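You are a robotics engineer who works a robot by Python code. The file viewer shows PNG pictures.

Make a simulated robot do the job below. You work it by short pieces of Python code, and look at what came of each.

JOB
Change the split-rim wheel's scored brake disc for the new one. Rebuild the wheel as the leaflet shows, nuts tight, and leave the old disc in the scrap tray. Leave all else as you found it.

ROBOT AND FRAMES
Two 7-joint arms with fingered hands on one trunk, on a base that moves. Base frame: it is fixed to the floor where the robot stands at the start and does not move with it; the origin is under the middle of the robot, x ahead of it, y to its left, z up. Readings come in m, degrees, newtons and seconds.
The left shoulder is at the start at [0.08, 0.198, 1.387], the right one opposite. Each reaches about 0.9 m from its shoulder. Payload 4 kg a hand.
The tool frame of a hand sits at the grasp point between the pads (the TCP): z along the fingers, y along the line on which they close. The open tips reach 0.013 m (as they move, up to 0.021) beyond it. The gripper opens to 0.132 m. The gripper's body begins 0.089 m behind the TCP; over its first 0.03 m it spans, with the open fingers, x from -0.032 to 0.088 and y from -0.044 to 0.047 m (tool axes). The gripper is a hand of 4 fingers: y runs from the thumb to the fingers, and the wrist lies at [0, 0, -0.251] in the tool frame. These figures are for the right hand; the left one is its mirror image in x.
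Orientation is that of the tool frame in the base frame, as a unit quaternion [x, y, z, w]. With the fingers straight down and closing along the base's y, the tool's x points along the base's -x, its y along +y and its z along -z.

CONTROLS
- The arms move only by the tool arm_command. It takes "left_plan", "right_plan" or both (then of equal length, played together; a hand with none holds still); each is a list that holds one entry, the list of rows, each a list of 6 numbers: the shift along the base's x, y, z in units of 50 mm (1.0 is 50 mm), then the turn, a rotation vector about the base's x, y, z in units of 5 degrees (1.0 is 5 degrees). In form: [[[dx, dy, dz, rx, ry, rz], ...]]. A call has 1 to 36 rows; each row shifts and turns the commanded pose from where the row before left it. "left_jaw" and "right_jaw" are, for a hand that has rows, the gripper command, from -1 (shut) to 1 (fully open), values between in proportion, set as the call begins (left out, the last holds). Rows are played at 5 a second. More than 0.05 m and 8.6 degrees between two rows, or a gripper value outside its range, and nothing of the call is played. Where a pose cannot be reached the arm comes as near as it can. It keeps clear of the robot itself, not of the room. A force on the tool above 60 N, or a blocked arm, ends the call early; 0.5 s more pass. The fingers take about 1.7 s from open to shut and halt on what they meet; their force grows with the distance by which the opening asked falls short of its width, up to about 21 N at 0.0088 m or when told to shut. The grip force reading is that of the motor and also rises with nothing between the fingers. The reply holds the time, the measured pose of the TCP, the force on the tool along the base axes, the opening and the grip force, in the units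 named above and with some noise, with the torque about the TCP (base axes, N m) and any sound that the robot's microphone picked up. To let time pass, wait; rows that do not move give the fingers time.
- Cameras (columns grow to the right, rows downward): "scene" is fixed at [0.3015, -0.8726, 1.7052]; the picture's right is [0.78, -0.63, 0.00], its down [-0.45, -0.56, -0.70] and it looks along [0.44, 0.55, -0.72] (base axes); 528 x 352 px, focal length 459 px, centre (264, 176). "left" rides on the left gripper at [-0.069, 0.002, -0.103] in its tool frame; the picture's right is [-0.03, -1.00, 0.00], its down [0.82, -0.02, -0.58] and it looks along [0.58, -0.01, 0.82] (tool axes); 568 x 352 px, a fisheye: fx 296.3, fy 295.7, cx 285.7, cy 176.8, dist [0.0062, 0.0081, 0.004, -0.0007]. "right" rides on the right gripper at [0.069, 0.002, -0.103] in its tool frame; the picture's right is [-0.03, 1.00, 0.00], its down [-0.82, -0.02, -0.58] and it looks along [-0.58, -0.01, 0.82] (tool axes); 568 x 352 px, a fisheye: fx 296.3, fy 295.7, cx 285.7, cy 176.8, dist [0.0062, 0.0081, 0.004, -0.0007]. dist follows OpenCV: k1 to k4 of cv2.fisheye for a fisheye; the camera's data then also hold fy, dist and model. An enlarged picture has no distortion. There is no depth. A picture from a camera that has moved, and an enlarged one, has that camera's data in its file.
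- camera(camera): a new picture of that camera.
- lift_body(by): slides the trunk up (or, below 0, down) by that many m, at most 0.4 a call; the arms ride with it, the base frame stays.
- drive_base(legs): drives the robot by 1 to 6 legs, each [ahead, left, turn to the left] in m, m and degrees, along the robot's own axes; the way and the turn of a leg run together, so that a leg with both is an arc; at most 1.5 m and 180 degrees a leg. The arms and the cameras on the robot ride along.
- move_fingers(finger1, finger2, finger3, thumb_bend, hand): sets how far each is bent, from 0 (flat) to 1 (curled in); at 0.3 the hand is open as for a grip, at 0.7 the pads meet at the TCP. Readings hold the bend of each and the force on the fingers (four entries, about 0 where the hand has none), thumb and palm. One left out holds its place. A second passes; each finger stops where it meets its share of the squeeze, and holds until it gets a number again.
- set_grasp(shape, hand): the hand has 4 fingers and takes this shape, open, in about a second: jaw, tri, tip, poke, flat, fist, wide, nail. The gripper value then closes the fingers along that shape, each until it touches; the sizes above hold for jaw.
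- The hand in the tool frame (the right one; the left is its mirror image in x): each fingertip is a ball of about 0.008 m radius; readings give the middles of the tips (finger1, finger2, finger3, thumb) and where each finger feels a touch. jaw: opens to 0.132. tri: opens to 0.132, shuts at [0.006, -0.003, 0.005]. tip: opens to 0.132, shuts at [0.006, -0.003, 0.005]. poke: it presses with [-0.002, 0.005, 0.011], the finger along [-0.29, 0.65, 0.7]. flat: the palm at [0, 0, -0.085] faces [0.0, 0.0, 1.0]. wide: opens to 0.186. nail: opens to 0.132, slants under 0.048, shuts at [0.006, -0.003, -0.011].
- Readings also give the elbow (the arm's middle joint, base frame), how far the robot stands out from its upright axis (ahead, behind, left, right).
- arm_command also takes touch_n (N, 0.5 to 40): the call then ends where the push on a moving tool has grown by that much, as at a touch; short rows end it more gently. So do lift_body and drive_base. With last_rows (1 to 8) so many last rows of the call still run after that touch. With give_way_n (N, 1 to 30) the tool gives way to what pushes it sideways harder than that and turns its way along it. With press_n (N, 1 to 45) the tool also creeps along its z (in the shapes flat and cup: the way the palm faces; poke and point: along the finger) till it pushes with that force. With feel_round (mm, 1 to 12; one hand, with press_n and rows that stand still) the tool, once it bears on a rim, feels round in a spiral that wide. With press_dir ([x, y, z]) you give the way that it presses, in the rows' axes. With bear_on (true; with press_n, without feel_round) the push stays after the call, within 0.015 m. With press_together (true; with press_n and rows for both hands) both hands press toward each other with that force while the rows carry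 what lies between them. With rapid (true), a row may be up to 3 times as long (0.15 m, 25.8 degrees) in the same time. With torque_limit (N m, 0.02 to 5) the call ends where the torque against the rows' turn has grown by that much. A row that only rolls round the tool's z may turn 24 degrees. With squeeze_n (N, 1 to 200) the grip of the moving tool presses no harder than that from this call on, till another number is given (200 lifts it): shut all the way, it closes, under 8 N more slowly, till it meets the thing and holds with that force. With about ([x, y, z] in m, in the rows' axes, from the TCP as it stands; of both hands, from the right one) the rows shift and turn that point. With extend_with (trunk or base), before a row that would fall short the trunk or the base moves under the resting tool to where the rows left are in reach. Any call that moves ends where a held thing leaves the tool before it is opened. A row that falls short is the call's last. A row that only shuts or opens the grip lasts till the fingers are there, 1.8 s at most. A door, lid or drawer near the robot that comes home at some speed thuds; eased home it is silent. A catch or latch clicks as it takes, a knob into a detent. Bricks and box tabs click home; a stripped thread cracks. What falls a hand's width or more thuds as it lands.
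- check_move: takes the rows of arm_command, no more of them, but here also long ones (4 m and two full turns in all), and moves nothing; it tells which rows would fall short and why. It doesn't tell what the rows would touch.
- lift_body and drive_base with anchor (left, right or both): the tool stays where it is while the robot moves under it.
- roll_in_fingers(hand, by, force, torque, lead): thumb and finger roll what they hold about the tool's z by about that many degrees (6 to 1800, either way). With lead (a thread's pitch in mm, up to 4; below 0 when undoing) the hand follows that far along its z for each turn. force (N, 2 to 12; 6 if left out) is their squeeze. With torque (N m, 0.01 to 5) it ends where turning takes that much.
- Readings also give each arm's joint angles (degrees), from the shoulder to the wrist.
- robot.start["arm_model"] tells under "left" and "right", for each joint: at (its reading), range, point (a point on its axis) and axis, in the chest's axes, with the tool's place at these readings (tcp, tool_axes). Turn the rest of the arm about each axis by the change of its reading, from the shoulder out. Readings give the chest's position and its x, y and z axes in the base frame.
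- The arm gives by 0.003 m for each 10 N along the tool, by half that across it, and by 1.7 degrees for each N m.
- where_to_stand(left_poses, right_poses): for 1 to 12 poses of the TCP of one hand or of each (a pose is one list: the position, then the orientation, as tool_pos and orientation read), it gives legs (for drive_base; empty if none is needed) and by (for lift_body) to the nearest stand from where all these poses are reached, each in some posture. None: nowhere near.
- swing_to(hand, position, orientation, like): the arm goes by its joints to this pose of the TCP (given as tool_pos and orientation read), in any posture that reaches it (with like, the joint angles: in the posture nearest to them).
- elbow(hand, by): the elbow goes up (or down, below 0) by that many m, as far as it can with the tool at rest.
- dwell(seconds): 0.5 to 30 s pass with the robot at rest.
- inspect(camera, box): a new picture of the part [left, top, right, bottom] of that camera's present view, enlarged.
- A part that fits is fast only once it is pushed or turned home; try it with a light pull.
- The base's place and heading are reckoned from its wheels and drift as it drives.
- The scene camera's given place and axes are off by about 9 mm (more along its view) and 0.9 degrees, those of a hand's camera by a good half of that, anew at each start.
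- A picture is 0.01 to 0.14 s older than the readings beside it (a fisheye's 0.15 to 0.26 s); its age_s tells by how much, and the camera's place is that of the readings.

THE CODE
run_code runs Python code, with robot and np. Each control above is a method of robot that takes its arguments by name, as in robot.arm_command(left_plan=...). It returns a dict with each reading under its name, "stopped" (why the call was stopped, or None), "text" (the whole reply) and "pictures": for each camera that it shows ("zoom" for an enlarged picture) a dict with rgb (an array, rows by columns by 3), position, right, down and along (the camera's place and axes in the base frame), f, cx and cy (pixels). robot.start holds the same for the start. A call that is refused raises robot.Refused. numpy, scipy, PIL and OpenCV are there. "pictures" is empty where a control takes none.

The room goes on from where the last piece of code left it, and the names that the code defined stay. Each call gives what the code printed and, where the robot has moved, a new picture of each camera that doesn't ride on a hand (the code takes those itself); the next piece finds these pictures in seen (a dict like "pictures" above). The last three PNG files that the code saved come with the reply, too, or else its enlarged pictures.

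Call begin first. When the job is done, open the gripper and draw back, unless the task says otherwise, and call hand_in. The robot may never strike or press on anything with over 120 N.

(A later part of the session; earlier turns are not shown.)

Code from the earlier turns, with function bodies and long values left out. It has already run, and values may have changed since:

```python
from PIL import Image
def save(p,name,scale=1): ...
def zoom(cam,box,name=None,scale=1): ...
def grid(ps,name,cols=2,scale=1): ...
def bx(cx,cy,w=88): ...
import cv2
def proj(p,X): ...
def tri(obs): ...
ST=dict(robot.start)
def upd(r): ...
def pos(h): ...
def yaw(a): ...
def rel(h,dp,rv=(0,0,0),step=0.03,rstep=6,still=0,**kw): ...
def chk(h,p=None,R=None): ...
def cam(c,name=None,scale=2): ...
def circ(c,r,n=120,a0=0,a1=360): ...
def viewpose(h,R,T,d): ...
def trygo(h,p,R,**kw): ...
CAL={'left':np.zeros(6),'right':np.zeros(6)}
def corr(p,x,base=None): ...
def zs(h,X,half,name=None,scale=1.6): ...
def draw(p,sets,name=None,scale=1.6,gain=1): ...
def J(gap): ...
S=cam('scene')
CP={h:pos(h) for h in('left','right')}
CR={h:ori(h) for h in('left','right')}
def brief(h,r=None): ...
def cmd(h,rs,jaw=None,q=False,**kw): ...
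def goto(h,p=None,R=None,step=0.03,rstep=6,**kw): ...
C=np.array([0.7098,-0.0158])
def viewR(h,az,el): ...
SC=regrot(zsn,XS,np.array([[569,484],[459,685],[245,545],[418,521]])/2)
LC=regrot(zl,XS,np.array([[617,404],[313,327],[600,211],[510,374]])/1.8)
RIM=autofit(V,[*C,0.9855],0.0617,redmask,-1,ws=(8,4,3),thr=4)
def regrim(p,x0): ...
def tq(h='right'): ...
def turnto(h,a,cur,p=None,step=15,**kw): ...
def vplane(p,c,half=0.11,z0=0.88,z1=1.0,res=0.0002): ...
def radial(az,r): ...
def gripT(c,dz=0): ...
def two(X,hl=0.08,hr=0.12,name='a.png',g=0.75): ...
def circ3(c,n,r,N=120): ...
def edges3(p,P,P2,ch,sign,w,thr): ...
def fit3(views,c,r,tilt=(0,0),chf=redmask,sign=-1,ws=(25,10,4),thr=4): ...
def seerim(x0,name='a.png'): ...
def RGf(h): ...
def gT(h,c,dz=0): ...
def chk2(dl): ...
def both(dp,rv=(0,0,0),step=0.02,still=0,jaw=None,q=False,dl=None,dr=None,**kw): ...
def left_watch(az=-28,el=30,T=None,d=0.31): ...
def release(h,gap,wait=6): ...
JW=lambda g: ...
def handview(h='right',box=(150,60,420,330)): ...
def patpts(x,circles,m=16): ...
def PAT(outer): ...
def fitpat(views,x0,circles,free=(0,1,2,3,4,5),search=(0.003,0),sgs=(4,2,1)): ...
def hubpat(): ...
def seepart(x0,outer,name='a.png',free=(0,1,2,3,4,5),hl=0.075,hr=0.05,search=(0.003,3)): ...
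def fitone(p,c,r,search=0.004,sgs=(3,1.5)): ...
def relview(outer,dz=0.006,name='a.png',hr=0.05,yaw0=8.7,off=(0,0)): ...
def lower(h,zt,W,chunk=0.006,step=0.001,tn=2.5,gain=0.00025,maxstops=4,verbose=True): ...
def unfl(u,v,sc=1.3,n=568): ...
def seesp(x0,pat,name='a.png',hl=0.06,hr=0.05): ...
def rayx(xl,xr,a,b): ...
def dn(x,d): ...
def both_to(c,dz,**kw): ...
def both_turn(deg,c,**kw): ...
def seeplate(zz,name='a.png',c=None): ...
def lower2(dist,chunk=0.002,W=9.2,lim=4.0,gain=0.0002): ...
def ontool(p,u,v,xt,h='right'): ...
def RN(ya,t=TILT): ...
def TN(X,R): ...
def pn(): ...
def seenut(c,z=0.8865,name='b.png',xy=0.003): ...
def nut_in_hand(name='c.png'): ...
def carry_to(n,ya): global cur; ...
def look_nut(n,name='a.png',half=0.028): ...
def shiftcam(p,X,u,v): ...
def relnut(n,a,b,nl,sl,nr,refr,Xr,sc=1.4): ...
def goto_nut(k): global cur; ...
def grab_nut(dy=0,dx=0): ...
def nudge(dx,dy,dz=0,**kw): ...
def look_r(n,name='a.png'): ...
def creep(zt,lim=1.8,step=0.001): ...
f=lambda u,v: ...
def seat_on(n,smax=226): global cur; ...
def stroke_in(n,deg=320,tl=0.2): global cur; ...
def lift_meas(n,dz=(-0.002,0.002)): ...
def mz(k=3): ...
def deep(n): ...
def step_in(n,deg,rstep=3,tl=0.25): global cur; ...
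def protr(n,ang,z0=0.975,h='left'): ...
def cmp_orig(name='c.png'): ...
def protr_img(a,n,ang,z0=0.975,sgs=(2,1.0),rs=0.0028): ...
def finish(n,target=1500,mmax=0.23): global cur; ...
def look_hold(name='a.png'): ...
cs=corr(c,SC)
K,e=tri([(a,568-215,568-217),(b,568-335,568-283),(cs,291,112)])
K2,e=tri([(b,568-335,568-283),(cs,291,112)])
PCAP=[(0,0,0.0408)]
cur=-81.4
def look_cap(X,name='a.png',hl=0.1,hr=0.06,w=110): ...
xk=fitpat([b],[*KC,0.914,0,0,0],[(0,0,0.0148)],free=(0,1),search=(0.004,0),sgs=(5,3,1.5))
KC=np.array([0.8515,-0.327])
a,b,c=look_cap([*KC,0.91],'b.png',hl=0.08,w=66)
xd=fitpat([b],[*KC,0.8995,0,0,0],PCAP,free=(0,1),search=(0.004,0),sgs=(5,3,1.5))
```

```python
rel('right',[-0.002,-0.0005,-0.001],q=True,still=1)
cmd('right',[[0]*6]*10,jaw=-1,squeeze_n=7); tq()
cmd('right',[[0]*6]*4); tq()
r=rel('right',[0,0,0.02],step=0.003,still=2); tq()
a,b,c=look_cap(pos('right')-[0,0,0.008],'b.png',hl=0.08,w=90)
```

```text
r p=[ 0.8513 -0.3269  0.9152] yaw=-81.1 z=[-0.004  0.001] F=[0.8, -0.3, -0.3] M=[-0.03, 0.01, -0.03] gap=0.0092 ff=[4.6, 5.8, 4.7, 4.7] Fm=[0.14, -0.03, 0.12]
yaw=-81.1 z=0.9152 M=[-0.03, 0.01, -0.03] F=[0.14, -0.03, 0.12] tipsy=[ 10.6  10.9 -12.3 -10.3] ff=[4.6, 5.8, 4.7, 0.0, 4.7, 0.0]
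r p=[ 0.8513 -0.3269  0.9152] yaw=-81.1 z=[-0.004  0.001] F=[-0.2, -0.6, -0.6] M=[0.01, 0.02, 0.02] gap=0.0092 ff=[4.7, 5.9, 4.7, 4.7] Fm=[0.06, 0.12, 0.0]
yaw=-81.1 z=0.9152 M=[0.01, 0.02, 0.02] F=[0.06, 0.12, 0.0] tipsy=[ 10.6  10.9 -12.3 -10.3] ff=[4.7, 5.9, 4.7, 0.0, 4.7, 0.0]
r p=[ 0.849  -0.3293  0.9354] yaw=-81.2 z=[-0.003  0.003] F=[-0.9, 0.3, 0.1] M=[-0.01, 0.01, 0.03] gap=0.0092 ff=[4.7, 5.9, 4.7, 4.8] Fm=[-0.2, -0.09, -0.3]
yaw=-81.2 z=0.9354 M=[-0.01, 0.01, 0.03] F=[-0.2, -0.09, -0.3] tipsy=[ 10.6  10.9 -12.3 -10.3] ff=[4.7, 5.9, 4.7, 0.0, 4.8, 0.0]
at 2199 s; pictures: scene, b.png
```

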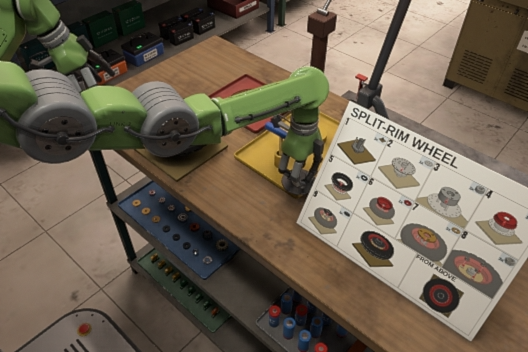

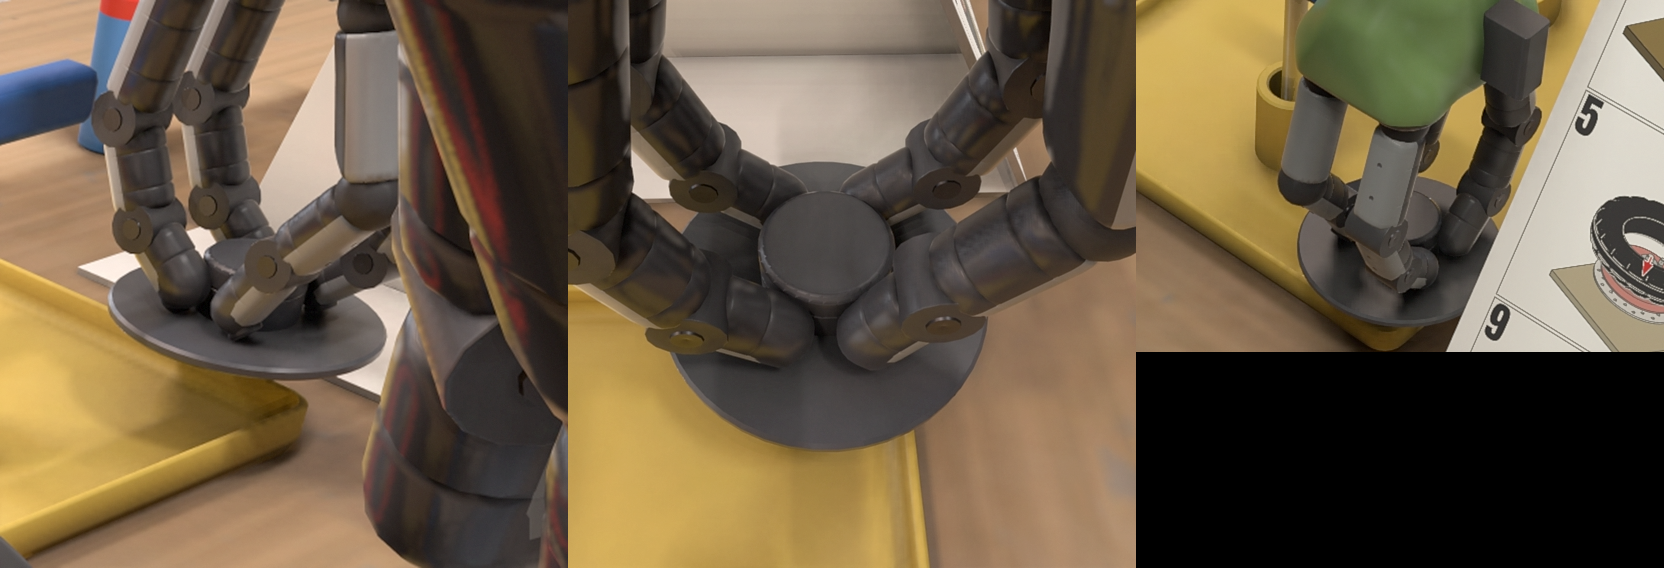

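```python
goto('right',[0.775,-0.338,0.94],step=0.008,touch_n=3,q=True)
goto('right',[0.76,-0.33,1.035],step=0.015,q=True)
goto('right',[*C,1.035],yaw(-81.4),step=0.02,q=True)
goto('right',[*C,1.0135],step=0.004,touch_n=2.5,still=3)
def seecap(z,name='a.png'):
    a=regrim(zs('left',[*C,0.995],0.07),LC); c=corr(zoom('scene',[144,85,222,137]),SC); b=regrim(zs('right',[*C,0.99],0.075),CAL['right']*0) if False else zs('right',[*C,0.99],0.075)
    x=fitpat([a,c],[*C,z,0,0,0],PCAP,free=(0,1,2,4,5),search=(0.004,0),sgs=(4,2,1))
    xr=fitpat([b],x,PCAP,free=(0,1),search=(0.003,0),sgs=(4,2,1)); rr=fitpat([b],[*C,0.9854,0,0,0],[(0,0,0.0621)],free=(0,1),search=(0.003,0),sgs=(4,2,1))
    print('cap',x[:3],'tilt',np.degrees(x[4:]).round(1),'err',np.round((C-x[:2])*1000,1),'| right cam err',np.round((rr[:2]-xr[:2])*1000,1))
    grid([{'rgb':np.pad(draw(q,[patpts(xx,PCAP)[0],circ(cc,0.0621,60)],scale=1,gain=1.3)['rgb'][::s,::s],((0,568-q['rgb'].shape[0]),(0,568-q['rgb'].shape[1]),(0,0)))} for q,xx,cc,s in((a,x,RIM[0],-1),(b,xr,rr[:3],-1),(c,x,RIM[0],1))],name,cols=3)
    return x
x=seecap(0.998)
```

```text
r p=[ 0.7104 -0.0177  1.015 ] yaw=-81.6 z=[0.001 0.004] F=[-0.2, -0.1, -0.3] M=[0.03, -0.01, 0.03] gap=0.0092 ff=[5.2, 6.3, 5.0, 5.0] Fm=[-0.25, 0.22, -0.47]
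cap [ 0.7119 -0.0176  1.0009] tilt [-1.5 -2.8] err [-2.1  1.8] | right cam err [-1.7  0.6]
at 2210 s; pictures: scene, a.png
```

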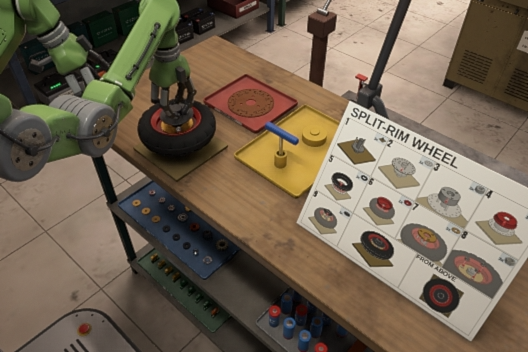

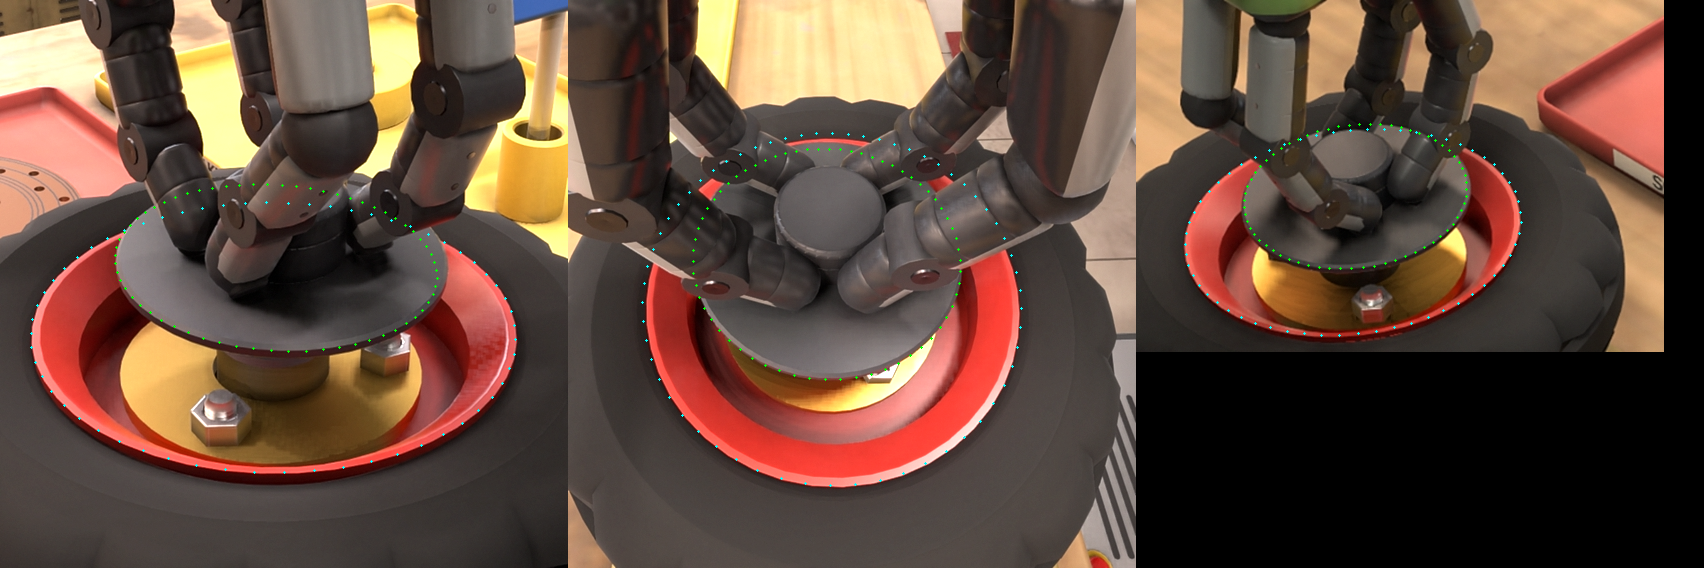

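```python
PCAP=[(0,0,0.0417)]
rel('right',[-0.0018,0.002,0],q=True)
rel('right',[0,0,-0.005],step=0.002,touch_n=2,still=3)
x=seecap(0.9945)
```

```text
r p=[ 0.7086 -0.0134  1.0102] yaw=-81.6 z=[0.001 0.004] F=[-0.6, -0.3, -0.5] M=[0.02, -0.02, 0.03] gap=0.0092 ff=[5.2, 6.2, 4.9, 4.9] Fm=[0.0, -0.16, -0.44]
cap [ 0.7084 -0.0167  0.9968] tilt [-1.3 -1. ] err [1.4 0.9] | right cam err [ 1.5 -0.2]
at 2212 s; pictures: scene, a.png
```

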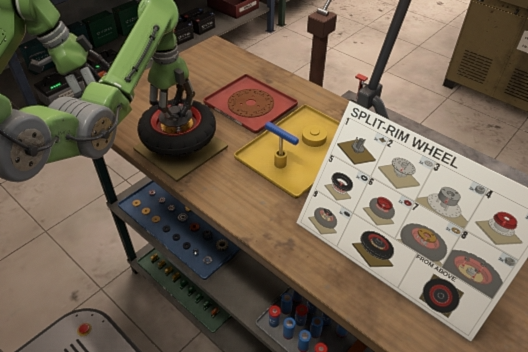

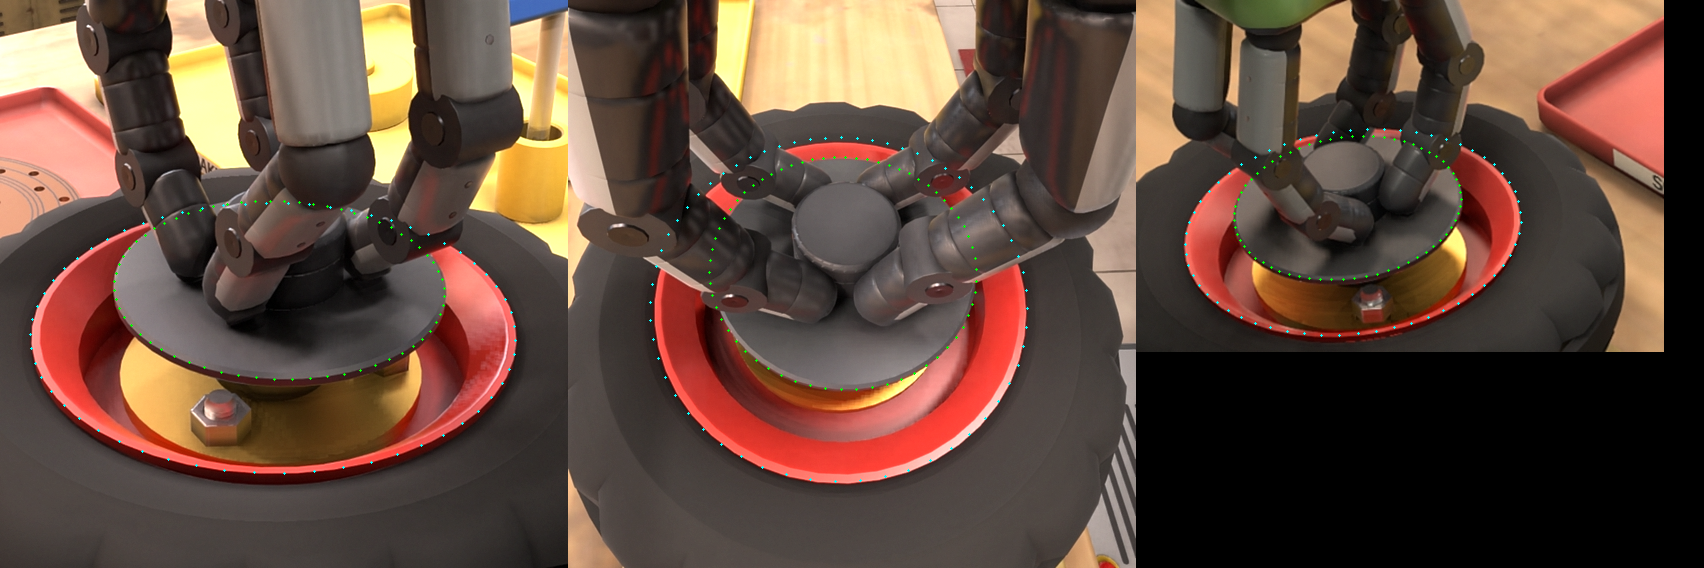

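```python
rel('right',[0.0015,0.0009,0],[-1.0,1.3,0],q=True,still=1)
for i in range(16):
    r=rel('right',[0,0,-0.001],still=3,q=True); F=np.array(ST['right_mean force'])
    print(round(CP['right'][2],4),pos('right')[2],F,ST['right_moment'],ST['right_finger forces'][:5])
    if F[2]>3 or r['stopped'] or 'heard' in r['text']: break
    if np.linalg.norm(F[:2])>0.9: rel('right',[*np.clip(F[:2]*0.0003,-0.0006,0.0006),0],q=True)
x=seecap(pos('right')[2]-0.0135)
```

```text
1.0082 1.0095 [ 0.1  -0.03 -0.97] [0.03, 0.04, 0.01] [5.2, 6.3, 4.9, 0.0, 4.9]
1.0071 1.0067 [ 0.04 -0.03 -0.5 ] [-0.03, 0.01, -0.04] [5.2, 6.3, 5.0, 0.0, 5.1]
1.006 1.0046 [-0.26  0.04 -0.56] [-0.01, -0.01, -0.03] [5.3, 6.3, 5.0, 0.0, 5.1]
1.0049 1.0044 [ 0.11 -0.47 -0.36] [-0.01, -0.01, 0.0] [5.2, 6.4, 5.0, 0.0, 5.1]
1.0039 1.0036 [ 0.09 -0.26 -0.6 ] [-0.02, -0.03, -0.02] [5.2, 6.3, 5.0, 0.0, 5.2]
1.0029 1.0031 [ 0.06  0.08 -0.22] [0.02, 0.01, 0.0] [5.4, 6.3, 4.8, 0.1, 5.1]
1.0018 1.0009 [ 0.08  0.51 -0.43] [0.01, 0.0, 0.0] [5.5, 6.2, 5.0, 0.0, 5.0]
1.0008 1.0008 [-0.63  0.35 -0.3 ] [0.02, 0.01, -0.03] [5.4, 5.8, 5.1, 0.0, 5.5]
0.9998 1.0002 [-0.1   1.52  0.56] [0.06, 0.0, 0.05] [5.9, 5.8, 4.8, 0.0, 5.8]
0.999 1.0001 [-0.07 -0.94 -0.15] [-0.01, -0.01, 0.01] [5.3, 6.7, 5.9, 0.0, 5.1]
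0.998 0.997 [-0.17 -2.02 -0.18] [-0.01, 0.05, 0.02] [5.1, 6.4, 6.8, 0.1, 5.4]
0.9968 0.9965 [-1.46  0.1   0.16] [-0.04, 0.02, -0.01] [5.4, 6.0, 6.5, 0.0, 6.1]
0.9959 0.9968 [ 0.77 -0.5   1.48] [0.01, -0.03, 0.02] [5.8, 7.1, 6.0, 0.1, 6.5]
0.995 0.9967 [-0.01 -0.4   2.12] [0.0, 0.01, -0.01] [5.8, 7.0, 6.2, 0.0, 7.5]
0.994 0.9966 [0.55 0.05 3.62] [0.04, 0.03, 0.03] [6.3, 7.9, 5.9, 0.0, 7.4]
cap [ 0.7103 -0.0157  0.9838] tilt [-0.8 -0.2] err [-0.5 -0.1] | right cam err [-2.7 -1.4]
at 2229 s; pictures: scene, a.png
```

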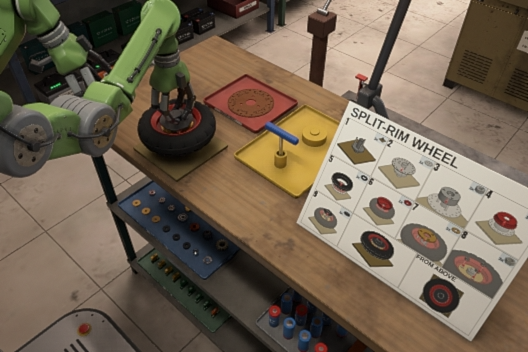

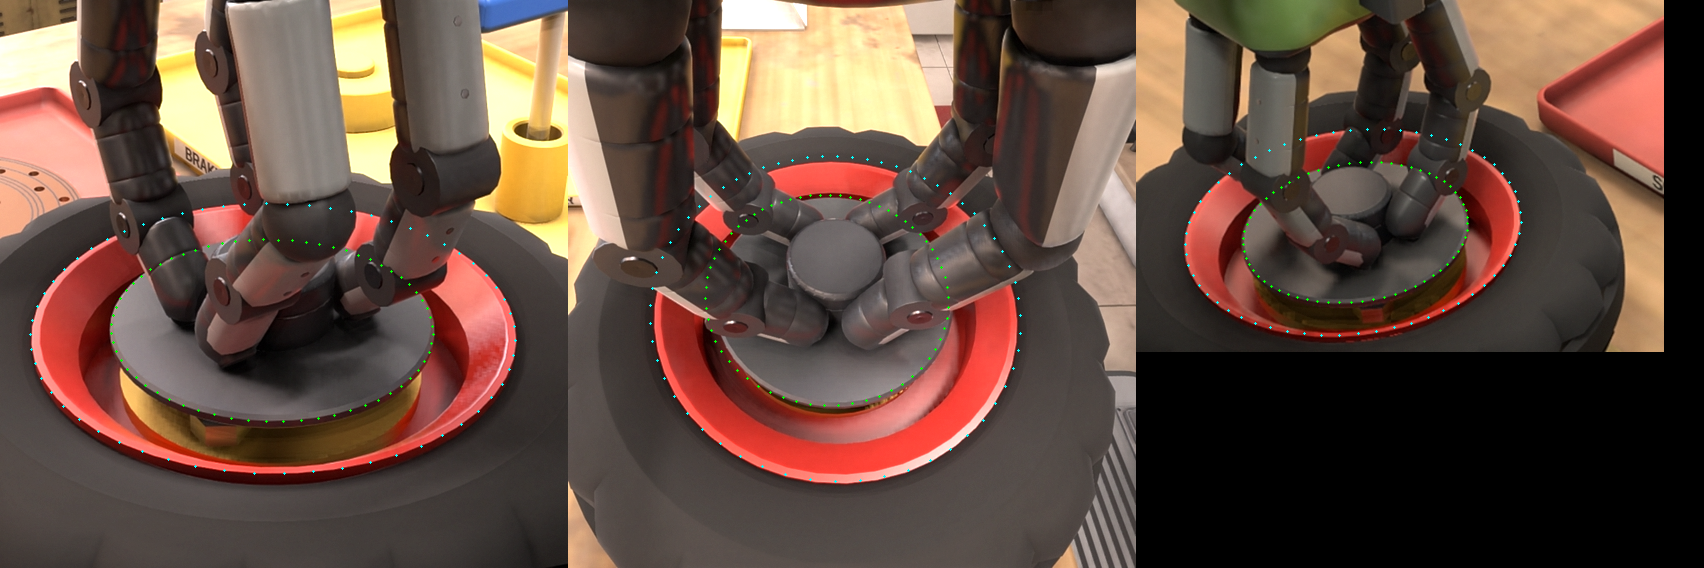

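```python
for pn_ in (8,14,20):
    r=cmd('right',[[0]*6]*10,press_n=pn_,press_dir=[0,0,-1])
    if 'heard' in r['text'] or 'click' in r['text']: print(r['text'][-300:]); break
x=seecap(0.984)
```

```text
r p=[ 0.7104 -0.0141  0.9965] yaw=-81.6 z=[-0.016 -0.015] F=[0.7, -0.9, 7.2] M=[0.04, 0.03, 0.06] gap=0.0096 ff=[7.0, 9.3, 6.8, 9.5] Fm=[0.19, -0.59, 7.47]
r p=[ 0.7104 -0.0143  0.9964] yaw=-81.7 z=[-0.018 -0.011] F=[-2.9, -2.0, 13.5] M=[0.01, 0.14, 0.01] gap=0.0101 ff=[6.8, 9.6, 10.0, 13.4] Fm=[-2.35, -2.14, 13.44] | heard: snap
out the tool's z of: [20.0, -340.0]
trunk travel left (down, up): [-0.84, 0.0]
robot x, y, heading: [0.1638, -0.087, 8.4]
stands out: [0.614, 0.275, 0.279, 0.286]
chest position: [0.1631, -0.0875, 1.4303]
chest axes: [[0.9889, 0.1486, 0.0003], [-0.1486, 0.9889, 0.0], [-0.0003, 0.0, 1.0]]
heard: snap
cap [ 0.71   -0.0157  0.9838] tilt [-0.3 -0.5] err [-0.2 -0.1] | right cam err [-0.1 -1.2]
at 2234 s; pictures: scene, a.png
```

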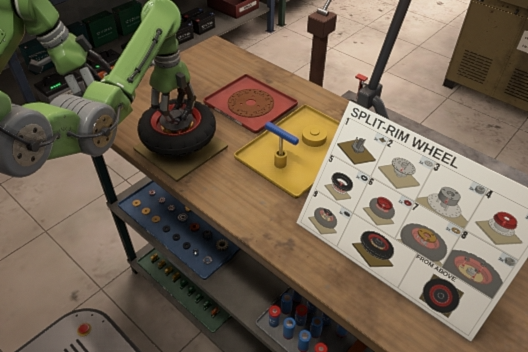

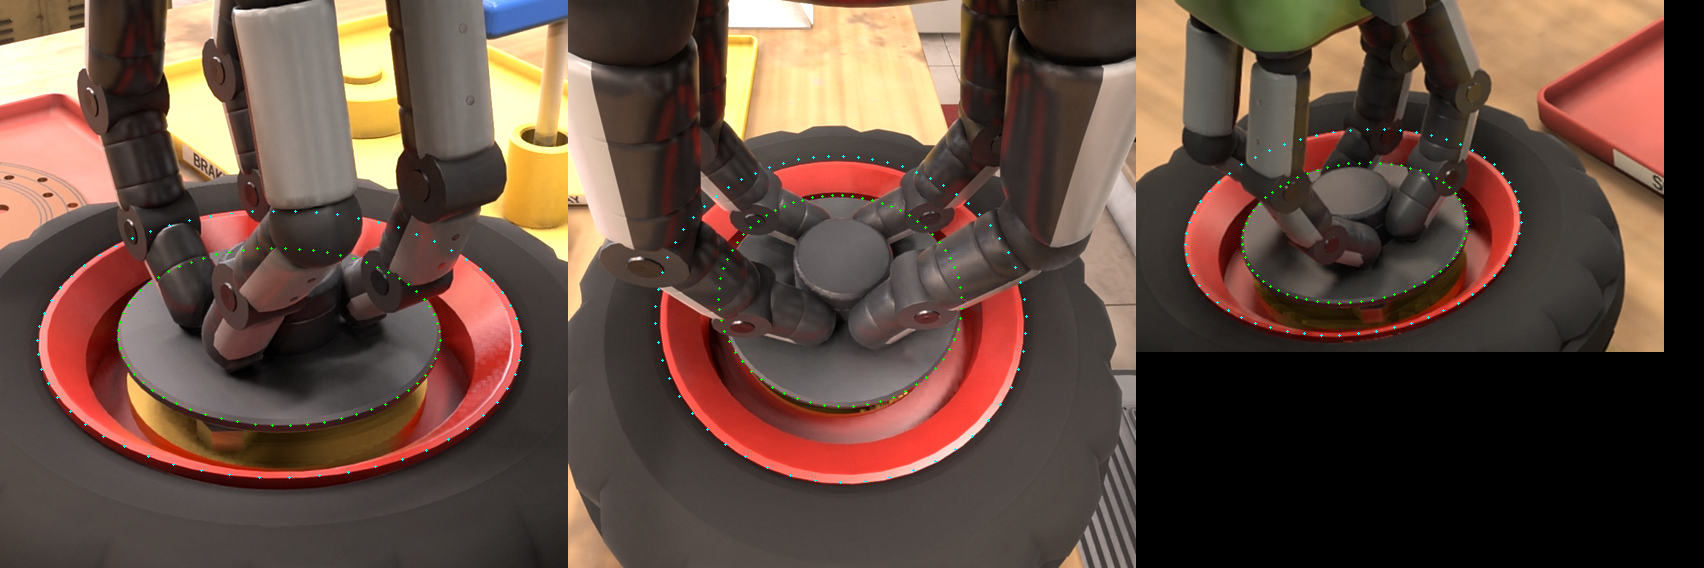

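```python
cmd('right',[[0]*6]*3)
for i in range(14):
    F=np.array(ST['right_mean force'])
    if F[2]<-2.2: break
    r=rel('right',[0,0,0.001 if F[2]>3 else 0.0006],still=3,q=True); print(round(CP['right'][2],4),pos('right')[2],ST['right_mean force'],ST['right_finger forces'][:5])
    if r['stopped'] or 'heard' in r['text']: break
x=seecap(0.984,'b.png')
rel('right',[0,0,-0.0005],q=True)
cmd('right',[[0]*6]*8,jaw=J(0.06),squeeze_n=200); print(ST['right_finger forces'])
```

```text
r p=[ 0.7104 -0.0143  0.9964] yaw=-81.7 z=[-0.018 -0.011] F=[-3.0, -2.4, 14.5] M=[0.05, 0.16, 0.03] gap=0.0101 ff=[6.7, 9.6, 10.2, 13.9] Fm=[-3.09, -2.74, 14.61]
0.9974 0.9964 [-1.28, -2.62, 10.49] [6.6, 9.6, 9.0, 0.1, 12.3]
0.9984 0.9964 [-0.88, -2.2, 8.63] [6.7, 9.6, 8.4, 0.1, 11.4]
0.9994 0.9964 [-0.75, 0.32, 7.66] [7.1, 9.0, 8.1, 0.1, 10.9]
1.0004 0.9965 [-0.81, -0.46, 4.77] [6.7, 8.2, 6.7, 0.0, 10.0]
0.999 0.9965 [-0.35, 1.51, 1.99] [7.7, 7.6, 5.3, 0.1, 9.3]
0.9996 0.9965 [0.7, 2.13, 1.99] [8.0, 7.6, 5.4, 0.0, 9.4]
0.999 0.9966 [0.82, 2.73, -0.26] [8.2, 7.2, 5.1, 0.0, 7.8]
0.9996 0.996 [1.67, 3.03, -2.27] [8.3, 6.8, 5.1, 0.0, 6.5]
cap [ 0.7104 -0.0155  0.9836] tilt [-0.4 -0.7] err [-0.6 -0.3] | right cam err [ 0.2 -3.3]
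r p=[ 0.7092 -0.0143  0.9962] yaw=-81.7 z=[-0.014 -0.017] F=[2.8, 0.3, -0.7] M=[-0.01, -0.07, -0.05] gap=0.0605 ff=[1.9, 0.7, 0.0, 0.0] Fm=[0.53, 0.04, 0.87]
[1.9, 0.7, 0.0, 0.0, 0.0, 0.1]
at 2245 s; pictures: scene, b.png
```

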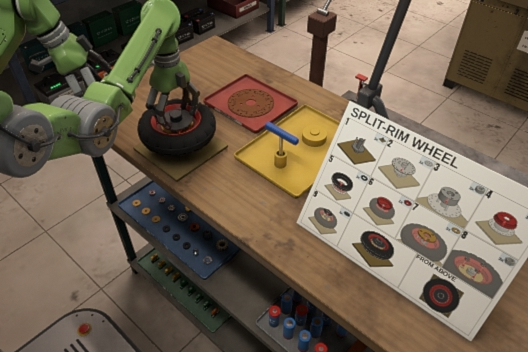

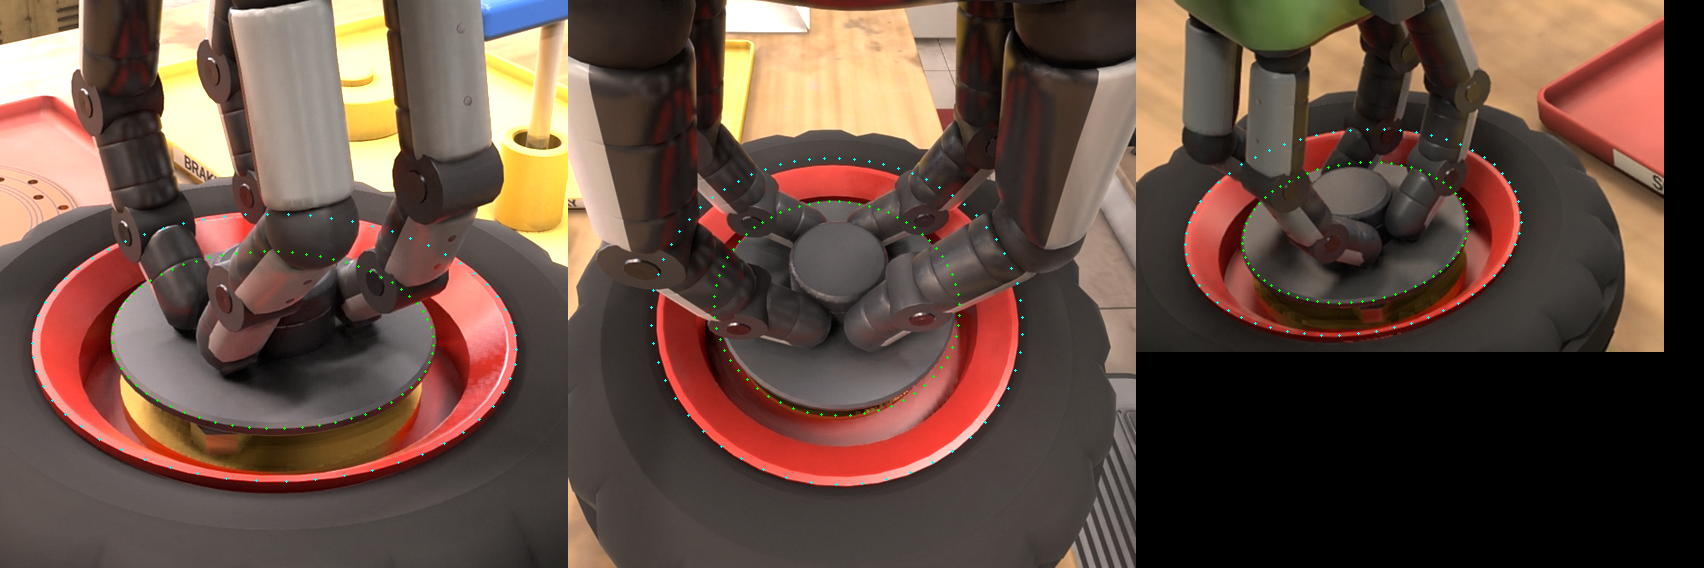

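```python
print(ST['right_touch'],ST['right_fingertips'])
r=rel('right',[0,0,0.004],step=0.001,touch_n=4,still=3)
a,b,c=look_cap([*C,0.99],'b.png',hl=0.08,hr=0.08,w=80)
assert max(ST['right_finger forces'])<0.5
r=rel('right',[0,0,0.06],step=0.006,touch_n=4,still=2)
x=seecap(0.984)
```

```text
[[0.0141, 0.0388, 0.0144], [-0.0153, 0.0384, 0.0137], None, None] [[0.0181, 0.0392, 0.0046], [-0.0178, 0.0374, 0.0049], [-0.0179, -0.0381, 0.0057], [0.0187, -0.0379, 0.0049]]
r p=[ 0.7091 -0.0146  0.9996] yaw=-81.6 z=[-0.018 -0.018] F=[0.1, -0.1, 0.2] M=[0.0, -0.02, 0.03] gap=0.06 ff=[0.0, 0.0, 0.0, 0.0] Fm=[0.15, -0.49, 0.18]
r p=[ 0.7107 -0.0127  1.0611] yaw=-81.6 z=[-0.018 -0.018] F=[0.4, 0.0, 0.2] M=[0.0, -0.01, 0.0] gap=0.06 ff=[0.0, 0.1, 0.1, 0.0] Fm=[-0.2, -0.4, 0.09]
cap [ 0.7093 -0.0153  0.984 ] tilt [-1.   0.3] err [ 0.5 -0.5] | right cam err [ 0.4 -1.2]
at 2249 s; pictures: scene, b.png, a.png
```

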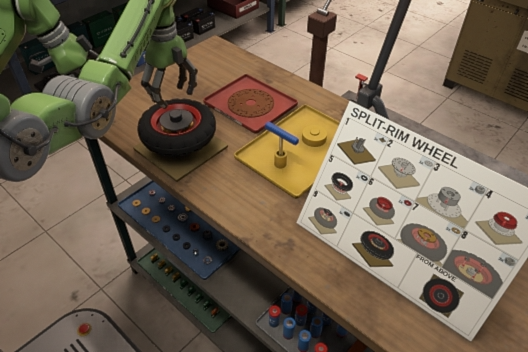

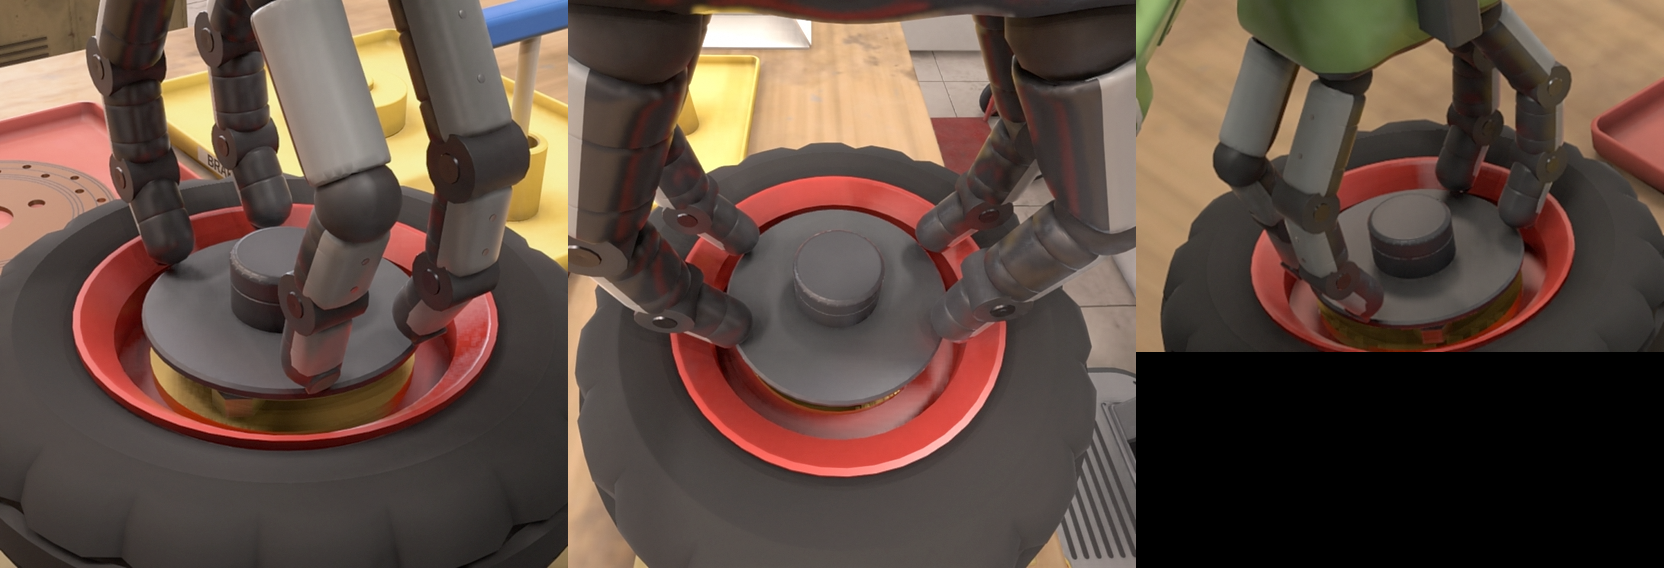

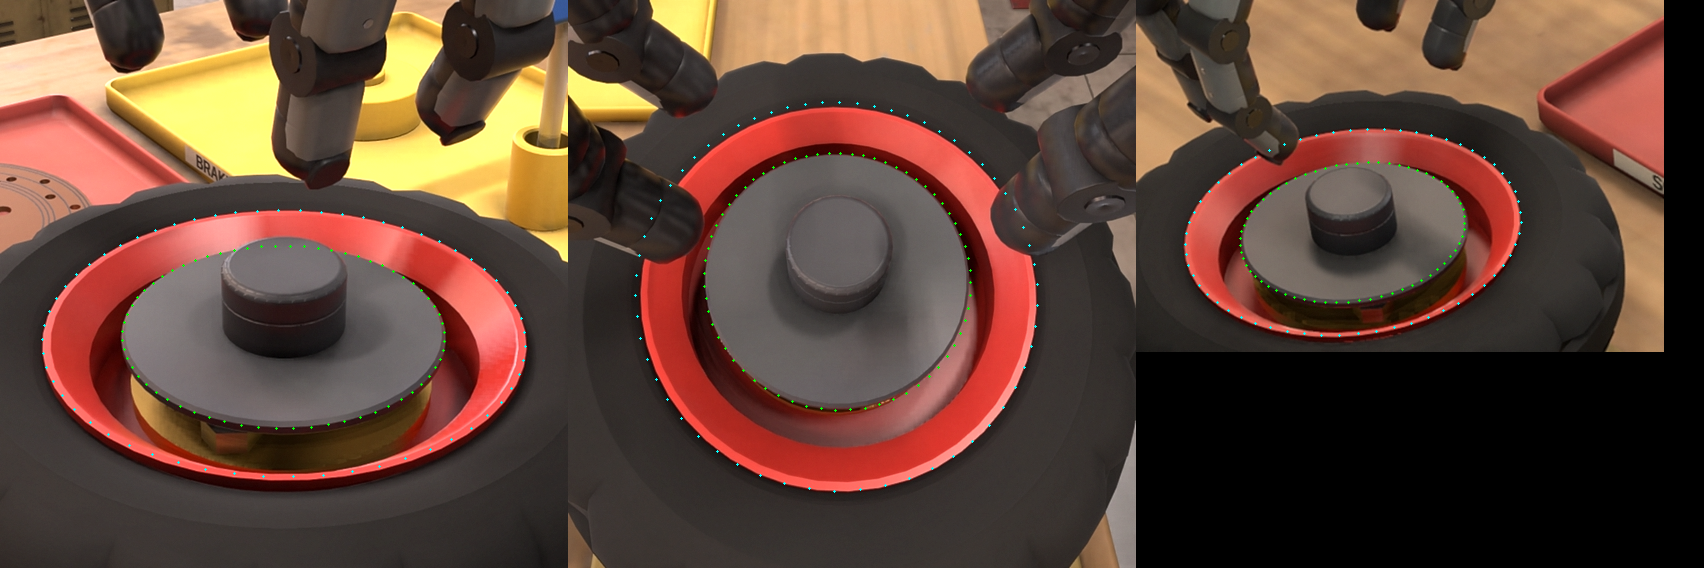

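```python
goto('right',[0.66,-0.22,1.08],step=0.025,q=True,jaw=1)
turnto('right',8.6,cur,step=10,q=True); cur=8.6
print(trygo('right',[0.60,-0.33,1.07],yaw(8.6),step=0.02,q=True))
Rl=viewR('left',-28,12); pl_=viewpose('left',Rl,[*C,0.94],0.33); print(pl_)
zs('left',[*C,0.95],0.13,'d.png')
print(trygo('left',CP['left']+np.array([-0.03,0.14,0.02]),CR['left'],step=0.02,still=2))
now=cam('scene'); st=robot.start['pictures']['scene']
I=np.concatenate([cv2.resize(p['rgb'].astype(np.uint8),None,fx=1.7,fy=1.7,interpolation=cv2.INTER_CUBIC) for p in(st,now)],1); Image.fromarray(I).save('a.png')
z1=zoom('scene',[125,65,345,212]); save(z1,'b.png',2.4)
z2=zoom('scene',[290,90,528,352]); z3=zs('left',[*C,0.94],0.14)
Image.fromarray(z3['rgb'][::-1,::-1].astype(np.uint8)).resize((z3['rgb'].shape[1]*3//2,z3['rgb'].shape[0]*3//2)).save('c.png')
brief('left');brief('right')
```

```text
True
[0.5301 0.0768 0.9793]
l p=[0.538  0.196  1.1073] yaw=152.2 z=[ 0.333 -0.173] F=[-0.6, 0.6, 0.1] M=[0.02, -0.01, 0.0] gap=0.1318 ff=[0.1, 0.1, 0.0, 0.0] Fm=[-0.09, 0.42, -0.02]
True
l p=[0.538  0.196  1.1073] yaw=152.2 z=[ 0.333 -0.173] F=[-0.6, 0.6, 0.1] M=[0.02, -0.01, 0.0] gap=0.1318 ff=[0.1, 0.1, 0.0, 0.0]
r p=[ 0.5997 -0.3288  1.07  ] yaw=8.8 z=[-0.004 -0.006] F=[0.5, -0.6, -0.8] M=[0.0, 0.0, 0.03] gap=0.1315 ff=[0.1, 0.0, 0.1, 0.0]
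at 2259 s; pictures: scene, a.png, b.png, c.png
```

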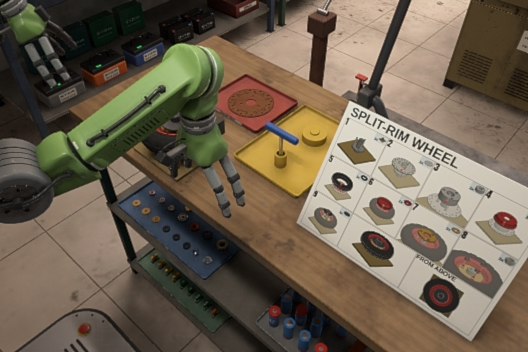

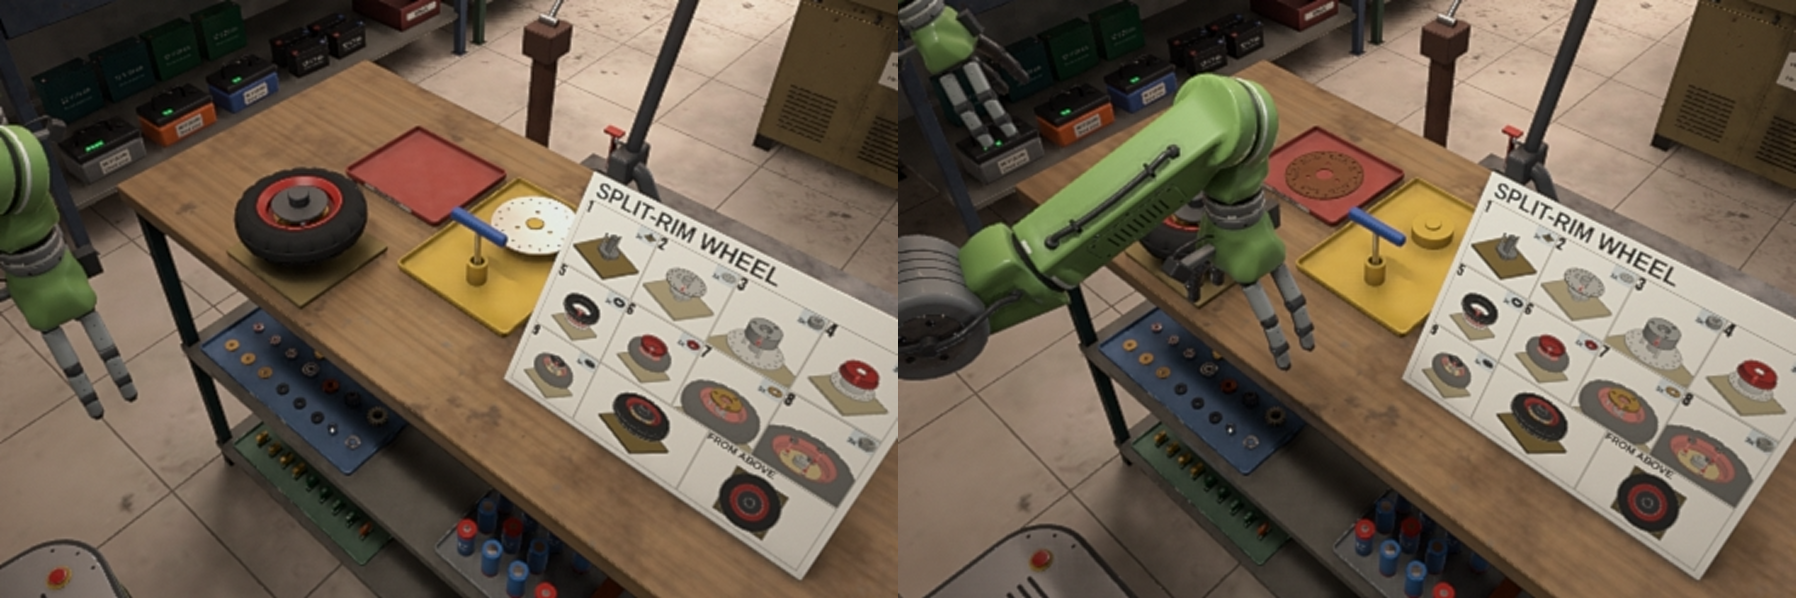

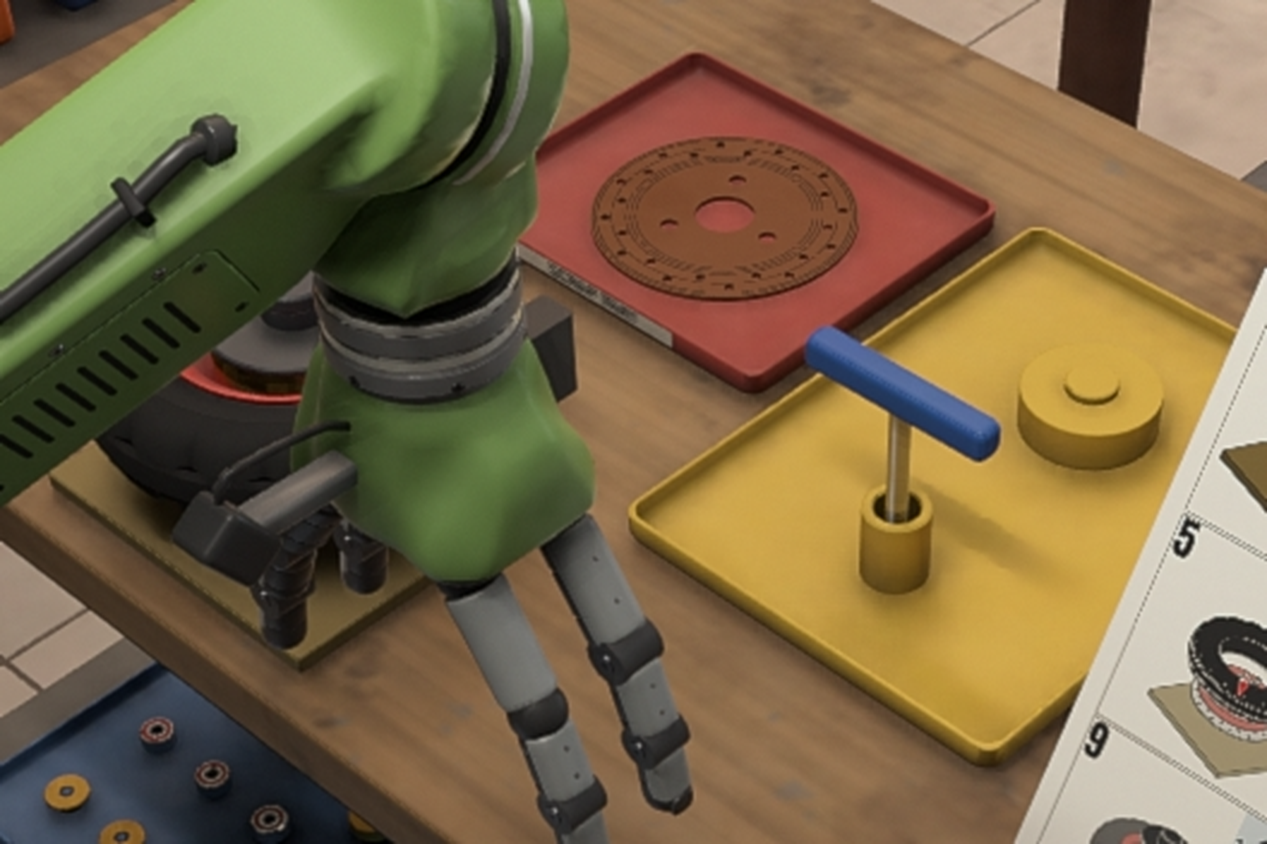

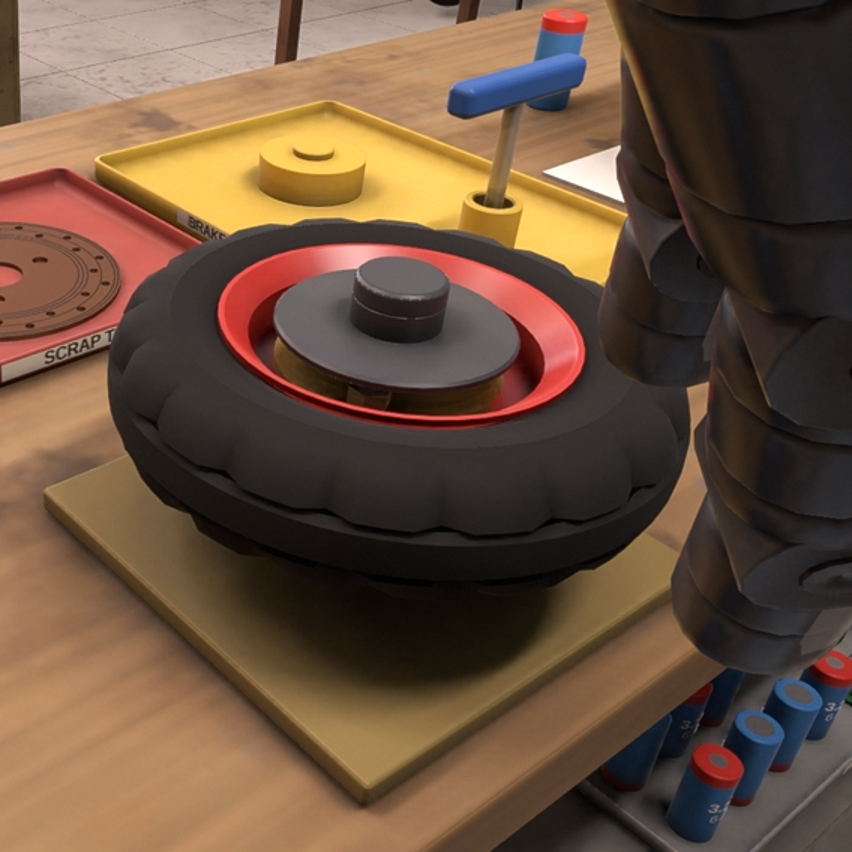

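```python
ok=trygo('right',[0.53,-0.55,1.06],yaw(8.6),step=0.025,still=2); print(ok)
upd(robot.dwell(seconds=2))
now=cam('scene')
def crop(p,b,s): return cv2.resize(p['rgb'][b[1]:b[3],b[0]:b[2]].astype(np.uint8),None,fx=s,fy=s,interpolation=cv2.INTER_CUBIC)
Image.fromarray(np.concatenate([crop(p,[120,60,350,215],3.8) for p in(st,now)],1)).save('a.png')
save(zoom('scene',[125,90,235,185]),'b.png',2)
```

```text
r p=[ 0.5295 -0.5521  1.0588] yaw=8.8 z=[-0.004 -0.006] F=[-0.2, -0.1, 0.3] M=[0.01, 0.02, -0.04] gap=0.1315 ff=[0.0, 0.0, 0.0, 0.0] Fm=[0.01, -0.24, -0.25]
True
at 2264 s; pictures: scene, a.png, b.png
```

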